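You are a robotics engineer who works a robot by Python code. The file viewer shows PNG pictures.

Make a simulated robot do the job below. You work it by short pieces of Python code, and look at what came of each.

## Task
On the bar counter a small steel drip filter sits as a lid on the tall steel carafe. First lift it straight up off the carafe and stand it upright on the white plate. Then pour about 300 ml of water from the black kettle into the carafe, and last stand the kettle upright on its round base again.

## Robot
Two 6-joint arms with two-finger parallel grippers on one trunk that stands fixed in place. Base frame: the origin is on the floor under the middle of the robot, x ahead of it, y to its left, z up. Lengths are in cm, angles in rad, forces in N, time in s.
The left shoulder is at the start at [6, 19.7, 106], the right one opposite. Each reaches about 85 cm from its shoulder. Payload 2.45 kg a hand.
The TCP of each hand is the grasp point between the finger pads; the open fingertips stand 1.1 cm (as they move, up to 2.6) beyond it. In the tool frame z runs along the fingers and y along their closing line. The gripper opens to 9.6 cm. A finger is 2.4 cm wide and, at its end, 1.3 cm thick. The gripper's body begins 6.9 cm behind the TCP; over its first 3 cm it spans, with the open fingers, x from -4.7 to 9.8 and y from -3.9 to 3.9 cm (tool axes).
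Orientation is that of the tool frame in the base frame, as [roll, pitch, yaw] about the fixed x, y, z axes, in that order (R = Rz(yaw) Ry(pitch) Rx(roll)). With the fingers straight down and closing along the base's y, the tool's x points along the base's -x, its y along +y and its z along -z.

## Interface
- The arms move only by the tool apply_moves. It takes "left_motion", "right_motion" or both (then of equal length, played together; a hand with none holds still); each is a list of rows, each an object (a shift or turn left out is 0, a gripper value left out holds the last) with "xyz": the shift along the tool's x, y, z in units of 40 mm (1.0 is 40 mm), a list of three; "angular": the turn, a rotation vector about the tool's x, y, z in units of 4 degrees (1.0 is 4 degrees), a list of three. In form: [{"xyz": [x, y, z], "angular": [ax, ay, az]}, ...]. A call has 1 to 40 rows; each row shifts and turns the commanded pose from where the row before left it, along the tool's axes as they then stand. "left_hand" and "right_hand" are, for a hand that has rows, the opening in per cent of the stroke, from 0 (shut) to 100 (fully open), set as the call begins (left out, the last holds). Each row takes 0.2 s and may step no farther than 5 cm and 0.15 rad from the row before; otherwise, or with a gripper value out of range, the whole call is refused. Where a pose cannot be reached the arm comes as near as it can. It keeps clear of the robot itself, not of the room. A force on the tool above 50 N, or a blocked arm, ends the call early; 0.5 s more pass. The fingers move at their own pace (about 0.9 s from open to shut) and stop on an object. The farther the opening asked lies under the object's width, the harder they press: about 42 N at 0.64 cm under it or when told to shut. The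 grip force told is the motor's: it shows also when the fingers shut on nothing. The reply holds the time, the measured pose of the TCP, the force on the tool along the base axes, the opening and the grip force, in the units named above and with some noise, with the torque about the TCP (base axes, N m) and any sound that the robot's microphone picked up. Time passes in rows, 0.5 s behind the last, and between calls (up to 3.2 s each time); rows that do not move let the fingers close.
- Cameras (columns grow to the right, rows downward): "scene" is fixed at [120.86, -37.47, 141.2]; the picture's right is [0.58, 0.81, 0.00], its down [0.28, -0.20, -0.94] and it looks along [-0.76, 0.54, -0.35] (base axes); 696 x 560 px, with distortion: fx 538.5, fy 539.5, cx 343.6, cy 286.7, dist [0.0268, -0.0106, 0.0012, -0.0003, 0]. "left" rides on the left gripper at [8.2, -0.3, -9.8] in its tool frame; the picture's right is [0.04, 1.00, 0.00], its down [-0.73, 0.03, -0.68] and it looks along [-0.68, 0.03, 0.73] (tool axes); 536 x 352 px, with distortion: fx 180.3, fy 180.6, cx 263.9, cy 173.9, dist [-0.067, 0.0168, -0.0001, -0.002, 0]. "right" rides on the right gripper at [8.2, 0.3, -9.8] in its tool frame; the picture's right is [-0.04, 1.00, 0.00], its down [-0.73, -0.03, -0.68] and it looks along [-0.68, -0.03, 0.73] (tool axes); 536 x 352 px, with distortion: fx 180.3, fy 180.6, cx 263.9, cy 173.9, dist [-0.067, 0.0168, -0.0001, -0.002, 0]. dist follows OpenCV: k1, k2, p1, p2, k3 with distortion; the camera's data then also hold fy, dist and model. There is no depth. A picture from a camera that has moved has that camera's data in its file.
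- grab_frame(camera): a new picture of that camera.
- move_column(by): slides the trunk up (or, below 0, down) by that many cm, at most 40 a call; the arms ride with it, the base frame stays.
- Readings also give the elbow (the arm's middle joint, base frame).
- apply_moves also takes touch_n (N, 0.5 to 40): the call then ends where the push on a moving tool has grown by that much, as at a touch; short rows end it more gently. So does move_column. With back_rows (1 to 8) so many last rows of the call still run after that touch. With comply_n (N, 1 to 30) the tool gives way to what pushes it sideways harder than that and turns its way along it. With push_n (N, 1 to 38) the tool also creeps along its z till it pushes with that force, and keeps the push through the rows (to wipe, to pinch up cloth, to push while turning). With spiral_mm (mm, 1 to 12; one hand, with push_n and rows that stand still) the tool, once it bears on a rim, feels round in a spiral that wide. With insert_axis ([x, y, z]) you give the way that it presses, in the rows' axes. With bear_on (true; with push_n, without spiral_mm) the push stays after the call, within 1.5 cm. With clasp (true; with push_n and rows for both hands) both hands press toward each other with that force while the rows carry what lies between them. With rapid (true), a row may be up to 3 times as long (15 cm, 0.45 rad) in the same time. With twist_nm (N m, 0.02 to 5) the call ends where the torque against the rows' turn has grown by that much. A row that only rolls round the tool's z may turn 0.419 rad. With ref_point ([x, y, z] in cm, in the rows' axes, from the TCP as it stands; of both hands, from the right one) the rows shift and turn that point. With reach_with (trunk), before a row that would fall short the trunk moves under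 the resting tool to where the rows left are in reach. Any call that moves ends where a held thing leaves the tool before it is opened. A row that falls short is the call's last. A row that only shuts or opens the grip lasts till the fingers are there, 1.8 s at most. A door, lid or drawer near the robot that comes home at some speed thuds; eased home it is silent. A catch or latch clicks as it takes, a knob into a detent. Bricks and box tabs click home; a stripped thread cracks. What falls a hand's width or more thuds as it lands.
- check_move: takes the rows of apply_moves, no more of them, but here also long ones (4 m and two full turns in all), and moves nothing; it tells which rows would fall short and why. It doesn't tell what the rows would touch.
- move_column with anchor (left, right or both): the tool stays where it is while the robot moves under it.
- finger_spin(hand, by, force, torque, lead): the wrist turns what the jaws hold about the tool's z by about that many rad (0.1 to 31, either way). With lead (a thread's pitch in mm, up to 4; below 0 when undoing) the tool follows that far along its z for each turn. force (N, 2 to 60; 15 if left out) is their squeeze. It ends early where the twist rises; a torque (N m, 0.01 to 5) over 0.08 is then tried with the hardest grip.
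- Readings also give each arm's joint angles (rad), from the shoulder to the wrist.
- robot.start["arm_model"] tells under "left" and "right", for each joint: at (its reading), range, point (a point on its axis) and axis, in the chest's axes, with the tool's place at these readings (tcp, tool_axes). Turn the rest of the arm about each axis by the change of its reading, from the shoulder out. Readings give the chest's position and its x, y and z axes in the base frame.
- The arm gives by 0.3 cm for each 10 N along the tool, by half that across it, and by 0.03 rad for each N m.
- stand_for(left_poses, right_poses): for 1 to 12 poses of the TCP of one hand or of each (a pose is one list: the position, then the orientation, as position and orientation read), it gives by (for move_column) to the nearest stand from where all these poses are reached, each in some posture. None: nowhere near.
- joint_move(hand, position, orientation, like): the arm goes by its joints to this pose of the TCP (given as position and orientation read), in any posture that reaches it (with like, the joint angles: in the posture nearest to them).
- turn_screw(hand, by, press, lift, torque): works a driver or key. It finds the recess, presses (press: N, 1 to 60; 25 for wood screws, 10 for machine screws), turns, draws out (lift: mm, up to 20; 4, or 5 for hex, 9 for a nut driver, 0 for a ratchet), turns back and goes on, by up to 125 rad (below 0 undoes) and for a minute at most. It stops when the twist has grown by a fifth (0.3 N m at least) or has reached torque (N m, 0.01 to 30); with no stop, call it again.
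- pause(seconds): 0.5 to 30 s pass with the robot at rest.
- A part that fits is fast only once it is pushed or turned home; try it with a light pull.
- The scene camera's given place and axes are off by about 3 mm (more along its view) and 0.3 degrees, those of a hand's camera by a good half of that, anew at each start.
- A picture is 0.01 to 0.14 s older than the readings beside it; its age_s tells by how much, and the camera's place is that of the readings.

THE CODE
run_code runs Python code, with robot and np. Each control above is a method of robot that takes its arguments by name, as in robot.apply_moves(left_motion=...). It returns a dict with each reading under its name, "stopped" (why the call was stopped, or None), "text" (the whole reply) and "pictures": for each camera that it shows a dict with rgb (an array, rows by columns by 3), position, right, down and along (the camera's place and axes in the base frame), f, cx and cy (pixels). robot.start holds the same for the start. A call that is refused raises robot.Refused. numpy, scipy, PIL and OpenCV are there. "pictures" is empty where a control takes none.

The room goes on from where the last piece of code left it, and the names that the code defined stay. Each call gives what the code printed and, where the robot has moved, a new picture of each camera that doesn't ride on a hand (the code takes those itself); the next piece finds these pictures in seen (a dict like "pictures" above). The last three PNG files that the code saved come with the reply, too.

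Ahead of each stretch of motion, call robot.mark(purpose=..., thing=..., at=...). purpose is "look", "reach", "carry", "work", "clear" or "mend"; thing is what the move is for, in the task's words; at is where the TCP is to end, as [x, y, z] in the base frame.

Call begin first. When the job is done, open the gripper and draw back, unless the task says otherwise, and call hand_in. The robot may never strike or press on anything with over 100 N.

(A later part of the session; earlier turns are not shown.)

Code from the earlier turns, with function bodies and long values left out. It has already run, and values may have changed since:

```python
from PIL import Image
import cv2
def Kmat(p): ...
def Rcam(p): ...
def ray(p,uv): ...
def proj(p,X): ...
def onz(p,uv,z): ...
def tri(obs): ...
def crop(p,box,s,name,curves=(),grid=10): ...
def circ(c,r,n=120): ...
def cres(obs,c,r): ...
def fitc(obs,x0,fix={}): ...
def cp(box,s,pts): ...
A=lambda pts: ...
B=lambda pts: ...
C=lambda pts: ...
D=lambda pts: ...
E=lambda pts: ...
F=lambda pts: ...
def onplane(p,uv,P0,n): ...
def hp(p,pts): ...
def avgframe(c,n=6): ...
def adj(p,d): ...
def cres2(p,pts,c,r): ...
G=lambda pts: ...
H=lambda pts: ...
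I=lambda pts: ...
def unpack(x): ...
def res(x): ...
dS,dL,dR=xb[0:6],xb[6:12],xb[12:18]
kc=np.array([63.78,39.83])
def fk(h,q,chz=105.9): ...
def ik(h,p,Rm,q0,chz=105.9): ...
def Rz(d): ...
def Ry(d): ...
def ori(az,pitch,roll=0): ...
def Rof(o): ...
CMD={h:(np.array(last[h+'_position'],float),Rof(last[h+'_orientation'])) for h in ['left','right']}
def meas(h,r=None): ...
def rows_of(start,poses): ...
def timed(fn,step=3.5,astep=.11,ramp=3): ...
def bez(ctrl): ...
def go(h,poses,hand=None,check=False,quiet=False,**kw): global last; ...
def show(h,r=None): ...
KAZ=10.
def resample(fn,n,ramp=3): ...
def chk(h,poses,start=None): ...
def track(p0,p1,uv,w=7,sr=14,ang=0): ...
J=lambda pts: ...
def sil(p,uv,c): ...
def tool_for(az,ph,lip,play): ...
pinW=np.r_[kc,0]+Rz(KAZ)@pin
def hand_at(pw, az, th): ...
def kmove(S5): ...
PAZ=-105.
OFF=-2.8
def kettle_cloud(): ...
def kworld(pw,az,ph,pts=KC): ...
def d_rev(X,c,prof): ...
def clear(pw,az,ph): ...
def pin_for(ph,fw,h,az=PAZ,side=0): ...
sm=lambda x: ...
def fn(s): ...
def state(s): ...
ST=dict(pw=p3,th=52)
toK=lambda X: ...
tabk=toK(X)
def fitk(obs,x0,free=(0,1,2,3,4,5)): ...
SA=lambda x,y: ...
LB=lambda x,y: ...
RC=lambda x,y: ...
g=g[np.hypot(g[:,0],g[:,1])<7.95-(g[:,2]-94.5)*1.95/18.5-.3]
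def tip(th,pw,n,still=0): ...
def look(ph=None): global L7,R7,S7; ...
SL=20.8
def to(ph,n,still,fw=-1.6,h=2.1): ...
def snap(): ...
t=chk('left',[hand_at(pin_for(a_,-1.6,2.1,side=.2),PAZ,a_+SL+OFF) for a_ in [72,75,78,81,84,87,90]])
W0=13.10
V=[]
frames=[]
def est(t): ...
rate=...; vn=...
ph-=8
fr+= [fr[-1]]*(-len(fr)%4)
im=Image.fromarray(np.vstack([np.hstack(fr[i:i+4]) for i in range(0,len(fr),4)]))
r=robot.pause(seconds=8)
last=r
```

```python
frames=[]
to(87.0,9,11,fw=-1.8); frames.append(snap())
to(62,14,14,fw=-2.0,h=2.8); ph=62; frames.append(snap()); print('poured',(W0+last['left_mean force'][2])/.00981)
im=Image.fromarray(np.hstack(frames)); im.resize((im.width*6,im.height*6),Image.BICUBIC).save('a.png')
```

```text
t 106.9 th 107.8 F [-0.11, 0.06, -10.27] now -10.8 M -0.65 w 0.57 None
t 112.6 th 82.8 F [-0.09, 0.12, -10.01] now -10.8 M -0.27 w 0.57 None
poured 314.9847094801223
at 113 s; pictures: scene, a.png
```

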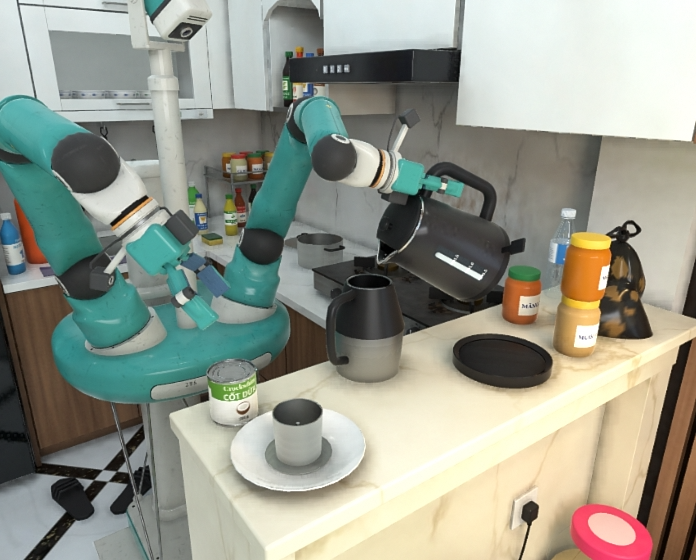

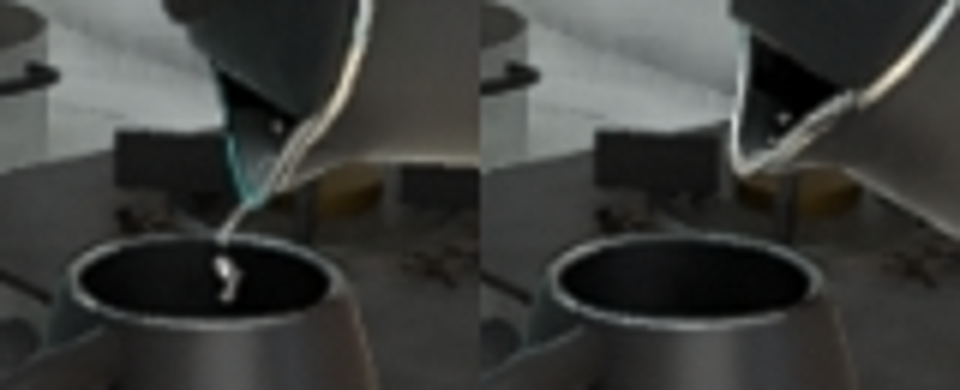

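```python
pE=pinW+[0,0,2.2]; pS=ST['pw']; thS=ST['th']
ctl=[pS,np.array([49.5,47,120.]),pE+[0,0,6.5],pE]
def state(s):
    pw=sum(c*w for c,w in zip(ctl,[(1-s)**3,3*s*(1-s)**2,3*s*s*(1-s),s**3]))
    return pw,PAZ+(KAZ-PAZ)*sm((s-.08)/.87),thS*np.clip(1-s/.72,0,1)**1.5
def fn(s):
    pw,az,th=state(s); return hand_at(pw,az,th+OFF)
q=last['left_joint angles']
for s in np.linspace(0,1,15):
    pw,az,th=state(s); q,e=ik('left',*fn(s),q)
    lo,hi=max(th-20.8,min(th,12)),min(th,max(th-20.8,44))
    print(round(s,2),pw,round(az),round(th),list(clear(pw,az,lo).values()),list(clear(pw,az,hi).values()),q,round(e,2))
path=timed(fn,step=1.7,astep=.09,ramp=5); print(len(path)); print(chk('left',path))
```

```text
0.0 [ 53.03  29.42 125.78] -105 83 [2.7, 11.1, 17.2, 8.2] [2.7, 11.1, 17.2, 8.2] [-0.35  0.44  0.    1.54 -1.6   1.69 -1.25] 0.0
0.07 [ 52.41  32.8  124.62] -105 71 [3.5, 10.8, 15.2, 6.1] [3.5, 10.8, 15.2, 6.1] [-0.28  0.37  0.    1.51 -1.43  1.57 -1.35] 0.0
0.14 [ 52.05  35.45 123.62] -103 59 [4.0, 11.3, 13.5, 5.5] [4.0, 10.2, 13.1, 5.1] [-0.2   0.35  0.    1.42 -1.25  1.51 -1.46] 0.0
0.21 [ 51.9   37.45 122.74] -98 49 [4.1, 12.2, 13.2, 5.7] [3.6, 8.0, 11.2, 4.1] [-0.12  0.38  0.    1.27 -1.06  1.55 -1.54] 0.0
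0.29 [ 51.94  38.87 121.96] -89 39 [3.2, 11.9, 12.7, 6.2] [4.4, 6.6, 9.9, 3.4] [-0.04  0.45  0.    1.08 -0.89  1.64 -1.56] 0.0
0.36 [ 52.13  39.8  121.25] -77 30 [2.4, 10.6, 12.3, 6.3] [6.3, 6.6, 10.0, 3.2] [ 0.03  0.53  0.    0.88 -0.74  1.75 -1.5 ] 0.0
0.43 [ 52.45  40.31 120.59] -64 21 [3.5, 8.1, 12.3, 5.2] [5.7, 6.6, 11.2, 3.4] [ 0.09  0.6   0.    0.72 -0.59  1.84 -1.36] 0.0
0.5 [ 52.85  40.47 119.93] -50 14 [4.6, 6.5, 12.1, 4.4] [5.0, 6.3, 11.6, 4.0] [ 0.14  0.62  0.    0.65 -0.46  1.85 -1.15] 0.0
0.57 [ 53.3   40.36 119.27] -36 8 [5.4, 5.6, 10.8, 4.7] [5.4, 5.6, 10.8, 4.7] [ 0.18  0.58  0.    0.72 -0.35  1.76 -0.89] 0.0
0.64 [ 53.78  40.06 118.57] -23 3 [6.8, 5.0, 10.0, 5.3] [6.8, 5.0, 10.0, 5.3] [ 0.19  0.52  0.    0.85 -0.29  1.63 -0.64] 0.0
0.71 [ 54.24  39.64 117.81] -11 0 [8.6, 5.0, 9.0, 5.3] [8.6, 5.0, 9.0, 5.3] [ 0.19  0.48  0.    0.95 -0.29  1.51 -0.41] 0.0
0.79 [ 54.66  39.19 116.95] -1 0 [9.9, 5.9, 8.1, 4.5] [9.9, 5.9, 8.1, 4.5] [ 0.18  0.48  0.    0.99 -0.32  1.47 -0.21] 0.0
0.86 [ 55.    38.77 115.97] 6 0 [10.7, 5.3, 7.7, 3.5] [10.7, 5.3, 7.7, 3.5] [ 0.17  0.48  0.    1.03 -0.34  1.43 -0.07] 0.0
0.93 [ 55.23  38.46 114.85] 10 0 [11.0, 5.0, 7.6, 2.4] [11.0, 5.0, 7.6, 2.4] [ 0.17  0.49  0.    1.07 -0.35  1.39  0.01] 0.0
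1.0 [ 55.31  38.34 113.55] 10 0 [11.1, 5.1, 7.7, 1.1] [11.1, 5.1, 7.7, 1.1] [ 0.17  0.49  0.    1.12 -0.35  1.35  0.02] 0.0
37
every row is in reach
at 113 s; pictures: scene
```

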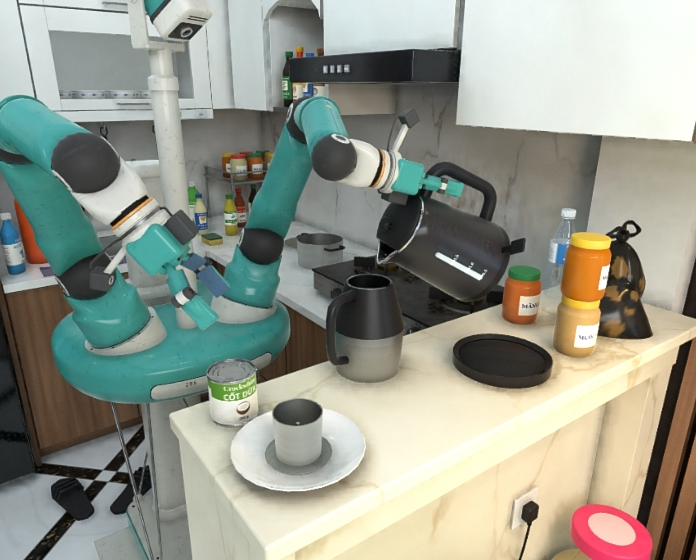

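```python
robot.mark(purpose='carry',thing='black kettle',at=hand_at(pinW,KAZ,OFF)[0].tolist())
go('left',path+[path[-1]]*3)
p,_=avgframe('left',3); L8=adj(p,dL); crop(L8,(130,60,400,320),3,'a.png',grid=20)
p,_=avgframe('scene',4); S8=adj(p,dS); crop(S8,(410,185,580,395),5,'b.png',grid=0)
kmove(S8)
```

```text
t 121.4 stop None {'position': [55.87, 38.55, 109.97], 'orientation': [-3.139, 0.134, -2.97], 'ft_force': [-0.1, -0.5, -10.3], 'mean force': [-0.03, 0.07, -10.16], 'moment': [-0.14, 0.6, 0.03], 'grip_width': 0.5, 'grip_force': 40.1, 'joint angles': [0.173, 0.487, 0.0, 1.105, -0.347, 1.354, 0.017], "joints allow a turn about the tool's z of": [2.967, -2.967]} chest [0.18, 0.07, 105.93]
0.98 [  1.29 115.67] [0.02 2.4 ]
0.95 [  7.34 112.71] [-0.    2.44]
0.89 [ -3.45 110.77] [-0.13  2.58]
at 121 s; pictures: scene, a.png, b.png
```

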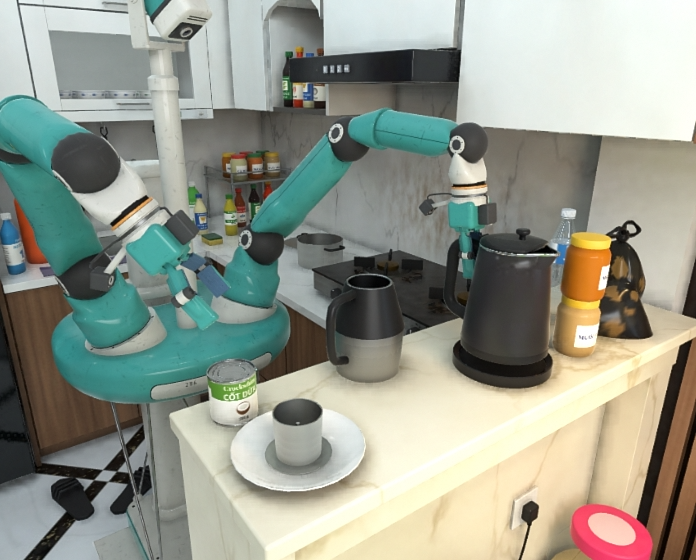

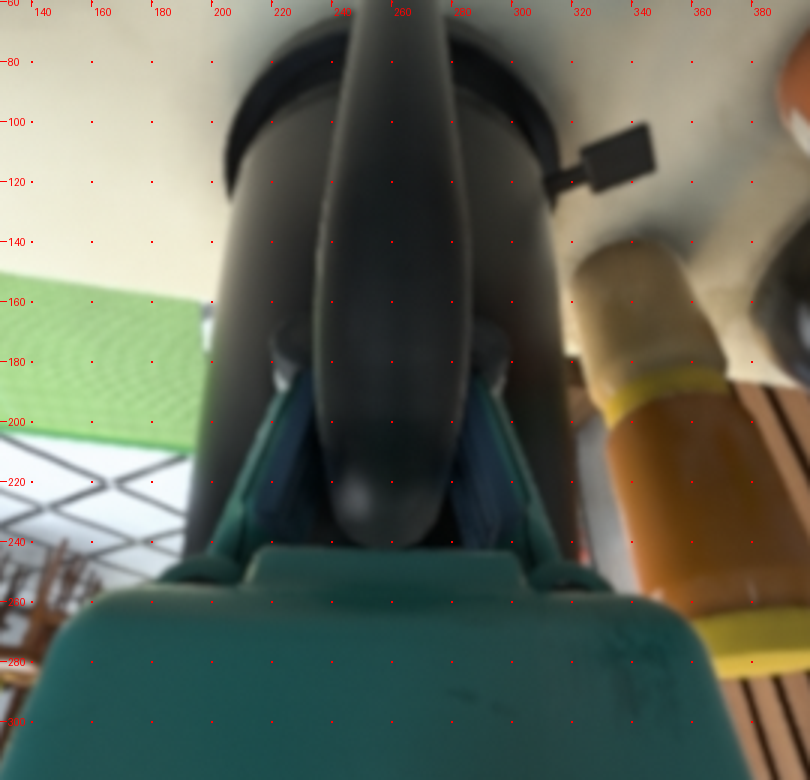

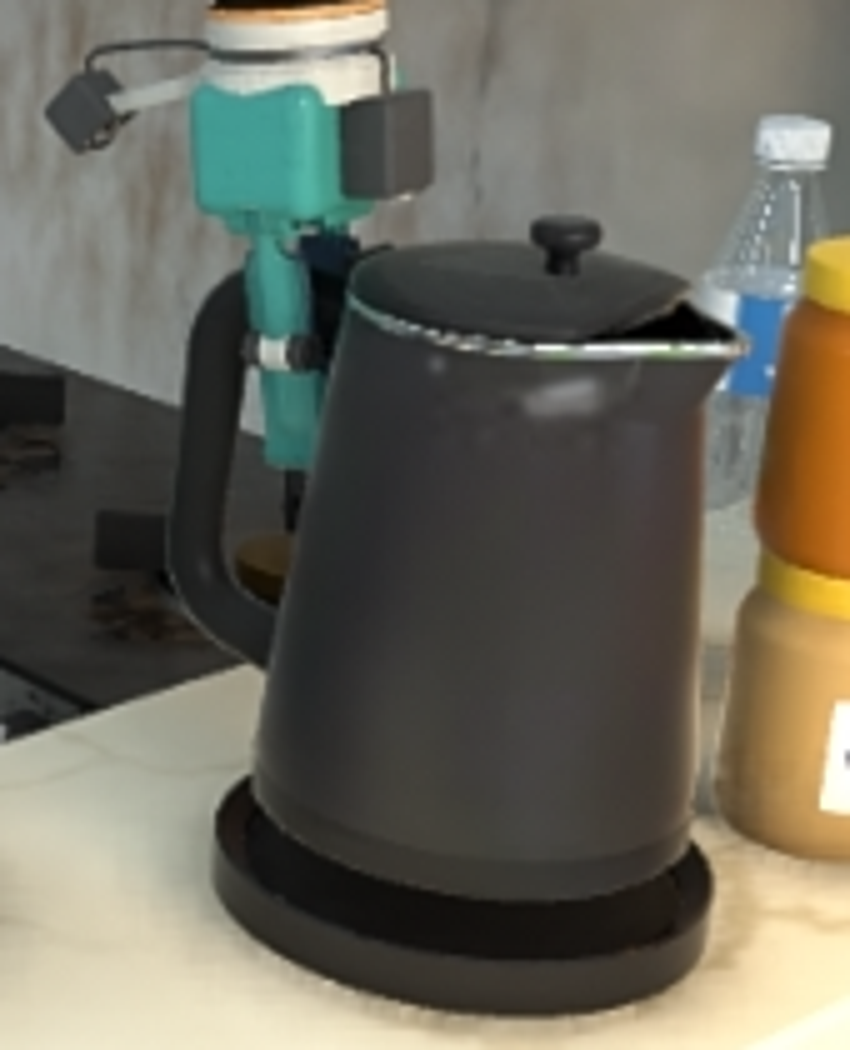

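```python
ps=[hand_at(pinW+[0,0,z],KAZ,-a) for z,a in [(1.8,2.8),(1.3,2.8),(.85,2.8),(.5,2.8),(.25,2.8),(.05,2.6),(-.05,2.0),(-.1,1.2),(-.1,.6)]]
go('left',ps+[ps[-1]]*3,touch_n=16)
p,_=avgframe('scene',3); S8=adj(p,dS); crop(S8,(410,185,580,395),5,'b.png',grid=0)
kmove(S8)
```

```text
t 124.0 stop None {'position': [55.64, 38.58, 107.76], 'orientation': [3.141, 0.12, -2.969], 'ft_force': [0.5, -0.6, -6.5], 'mean force': [0.8, 0.1, -6.78], 'moment': [0.05, 0.01, 0.02], 'grip_width': 0.5, 'grip_force': 40.0, 'joint angles': [0.187, 0.494, 0.0, 1.166, -0.354, 1.302, 0.03], "joints allow a turn about the tool's z of": [2.967, -2.967]} chest [0.15, 0.06, 105.93]
0.99 [  1.29 115.67] [-0.05  0.03]
0.99 [  7.34 112.71] [-0.04 -0.01]
0.93 [ -3.45 110.77] [0.25 0.06]
at 124 s; pictures: scene, b.png
```

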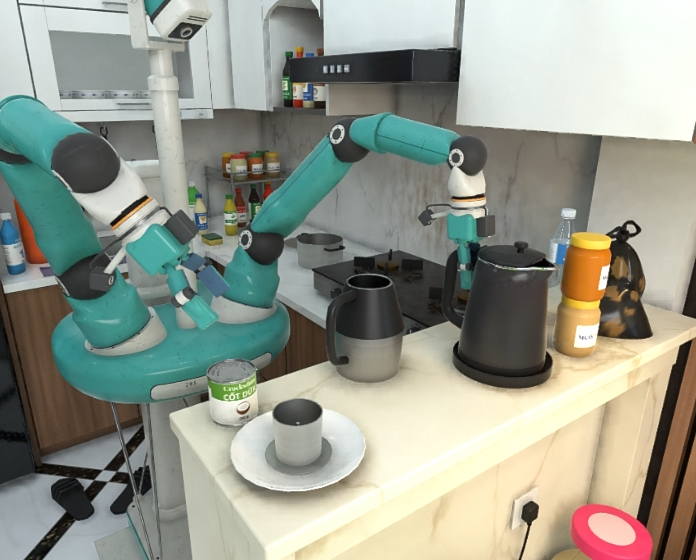

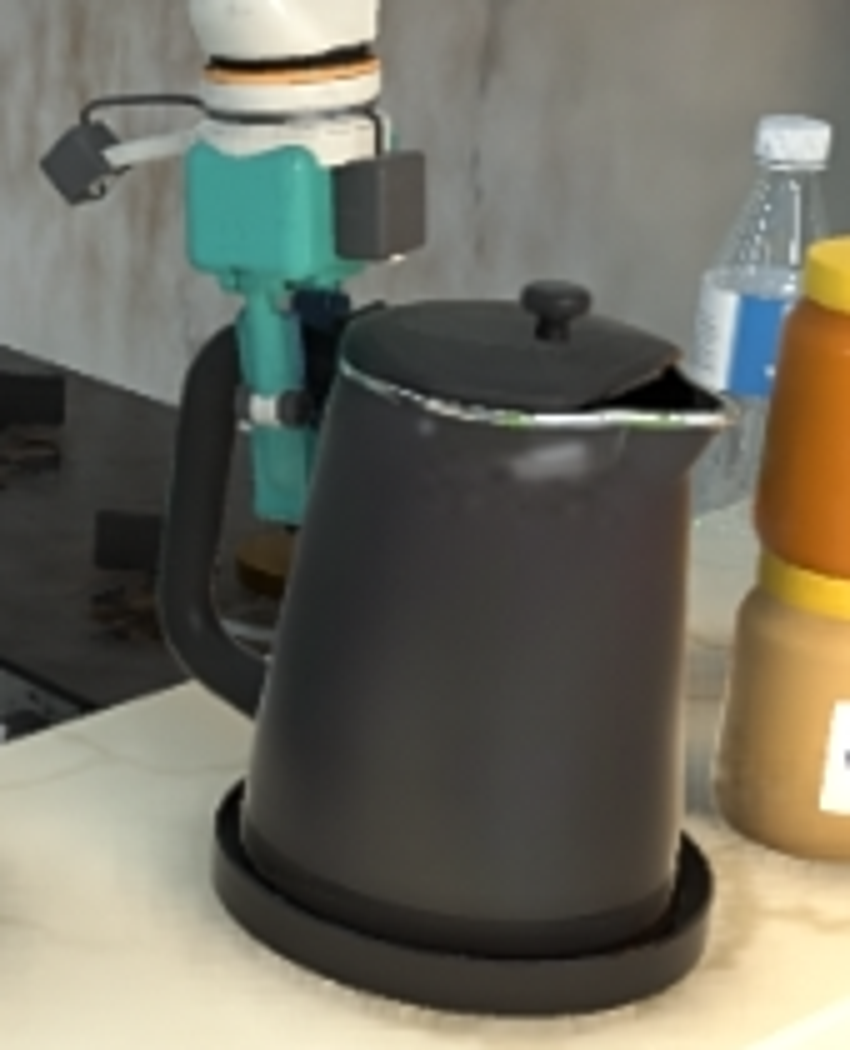

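```python
ps=[hand_at(pinW+[.05,-.05,z],KAZ,-a) for z,a in [(-.2,.3),(-.3,0)]]
go('left',ps+[ps[-1]]*2)
if abs(last['left_mean force'][2])<6:
    c0,Q=CMD['left']; endp=c0+Rz(KAZ)@np.array([-9,0,15])
    robot.mark(purpose='clear',thing='black kettle',at=endp.tolist())
    go('left',[CMD['left']]*2,hand=65)
    if last['left_grip_width']>5:
        go('left',timed(bez([CMD['left'],(c0+Rz(KAZ)@np.array([-2,0,9]),Q),(endp,Q)]),step=2.6,ramp=3))
p,_=avgframe('scene',4); S9=adj(p,dS); crop(S9,(195,200,620,510),3,'a.png',grid=0)
kmove(S9)
p,_=avgframe('left',3); L9=adj(p,dL); crop(L9,(0,0,536,352),2,'b.png',[circ([*kc,112.96],6),circ([*kc,94.3],8.86),[np.r_[kc,0]+Rz(KAZ)@tabk]],grid=0)
p,_=avgframe('right',3); R9=adj(p,dR); crop(R9,(0,0,536,352),2,'c.png',grid=0)
```

```text
t 124.9 stop None {'position': [55.63, 38.54, 107.75], 'orientation': [3.139, 0.12, -2.966], 'ft_force': [0.7, 0.4, -4.4], 'mean force': [0.47, 0.6, -3.39], 'moment': [0.14, -0.46, 0.08], 'grip_width': 0.5, 'grip_force': 39.7, 'joint angles': [0.187, 0.496, 0.0, 1.164, -0.353, 1.304, 0.031], "joints allow a turn about the tool's z of": [2.967, -2.967]} chest [0.08, 0.15, 105.74]
t 127.5 stop None {'position': [55.71, 38.41, 107.64], 'orientation': [3.141, 0.089, -2.964], 'ft_force': [-0.5, -0.8, 0.0], 'mean force': [-0.07, 0.18, -1.05], 'moment': [0.0, -0.01, 0.02], 'grip_width': 6.25, 'grip_force': 0.0, 'joint angles': [0.188, 0.52, 0.0, 1.124, -0.351, 1.347, 0.024], "joints allow a turn about the tool's z of": [2.967, -2.967]} chest [0.07, 0.13, 105.74]
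t 130.0 stop None {'position': [46.81, 36.87, 122.46], 'orientation': [3.141, 0.089, -2.964], 'ft_force': [0.3, 0.6, 0.4], 'moment': [0.03, 0.0, 0.01], 'grip_width': 6.25, 'grip_force': 0.0, 'joint angles': [0.063, 0.265, 0.0, 1.051, -0.363, 1.7, 0.028], "joints allow a turn about the tool's z of": [2.967, -2.967]} chest [0.05, 0.13, 105.74]
1.0 [  1.29 115.67] [-0.18 -0.04]
0.95 [  7.34 112.71] [-0.17 -0.04]
0.95 [ -3.45 110.77] [-0.1  -0.02]
at 130 s; pictures: scene, a.png, b.png, c.png
```

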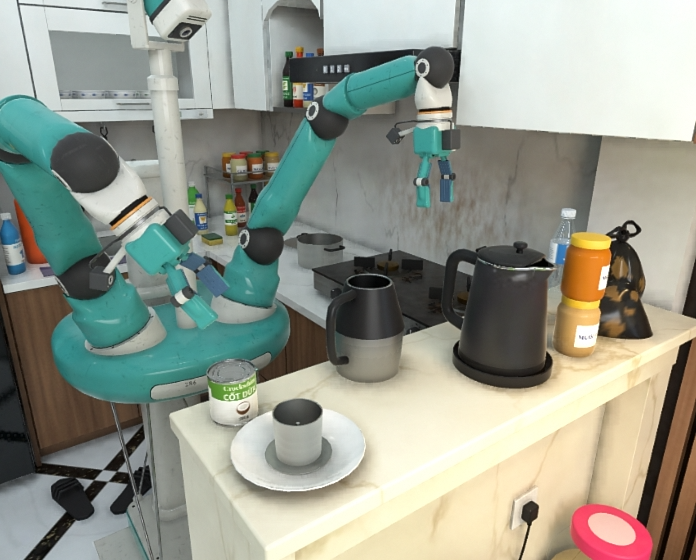

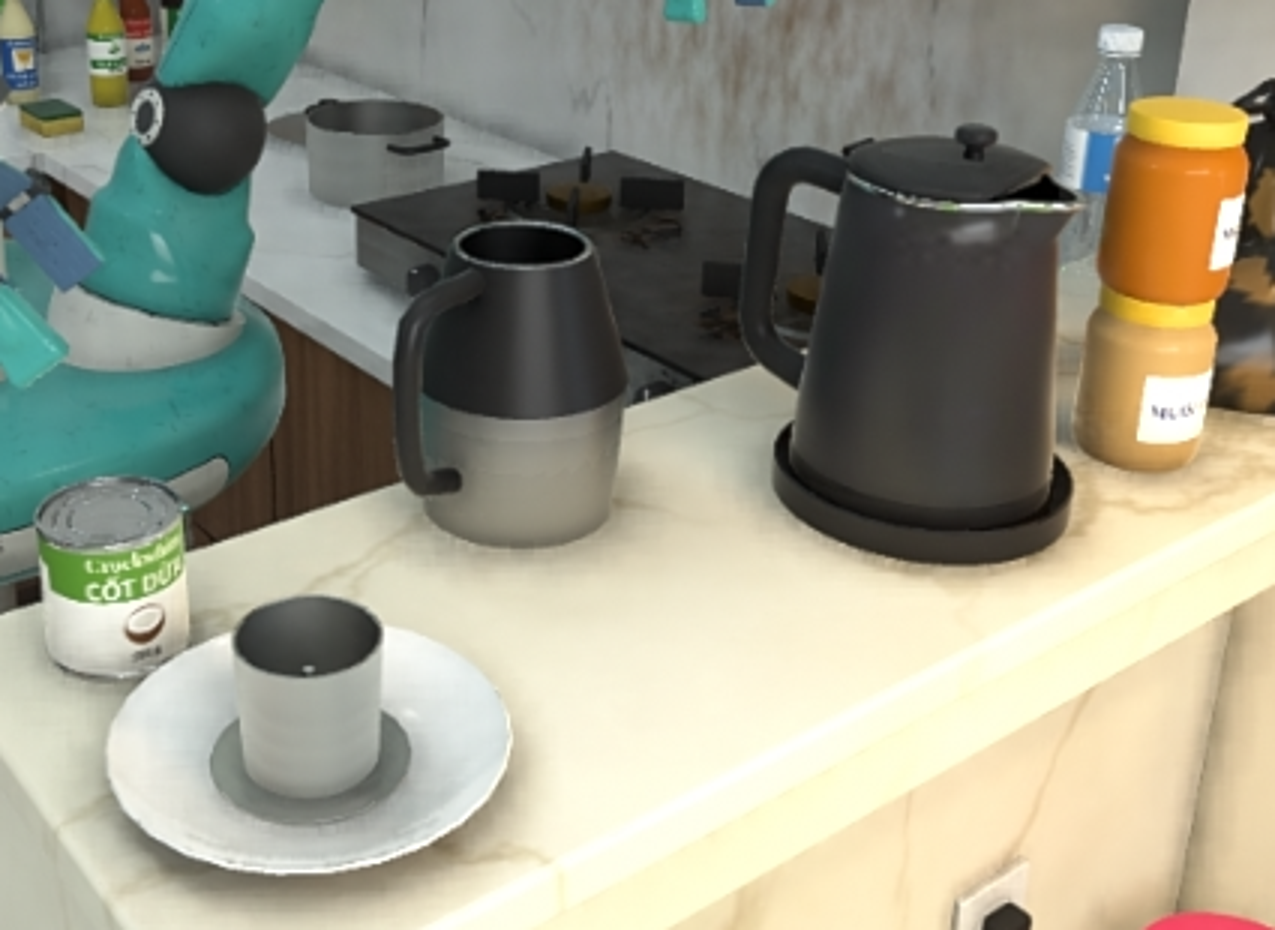

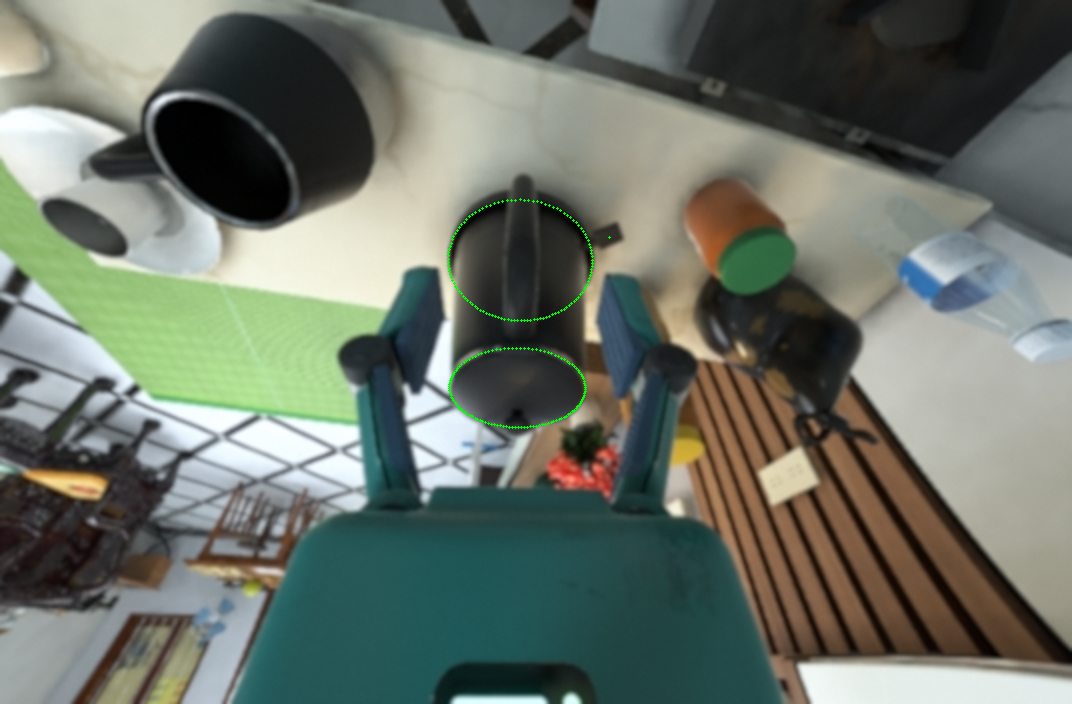

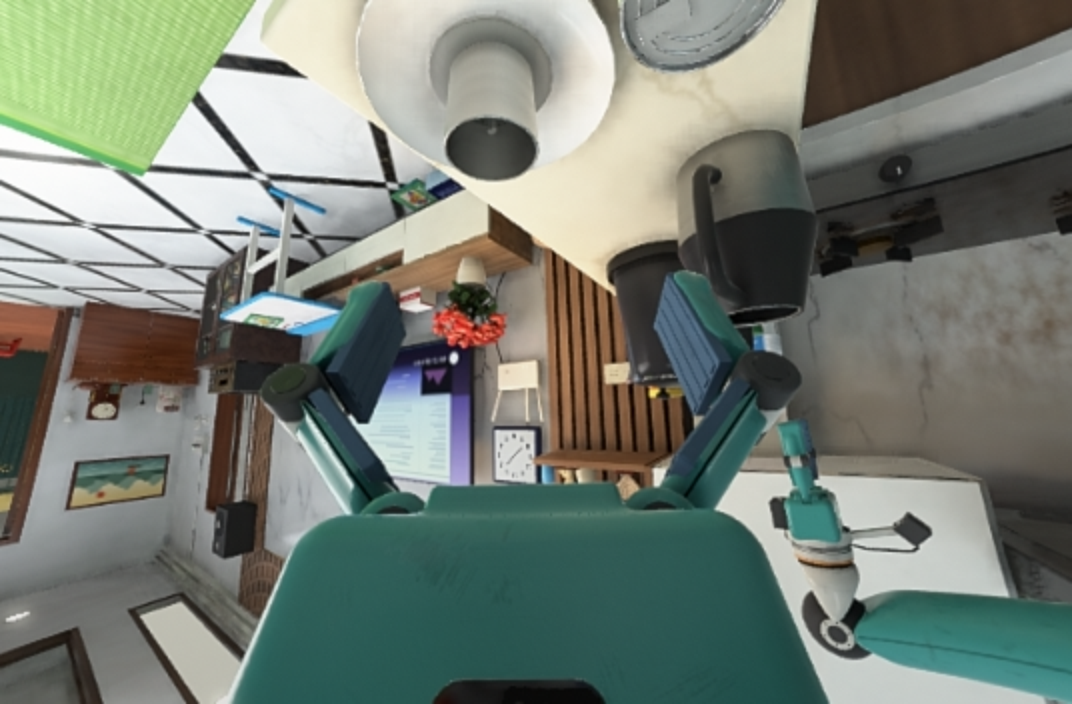

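Request:
hand_in()

```text
Handed in.
```

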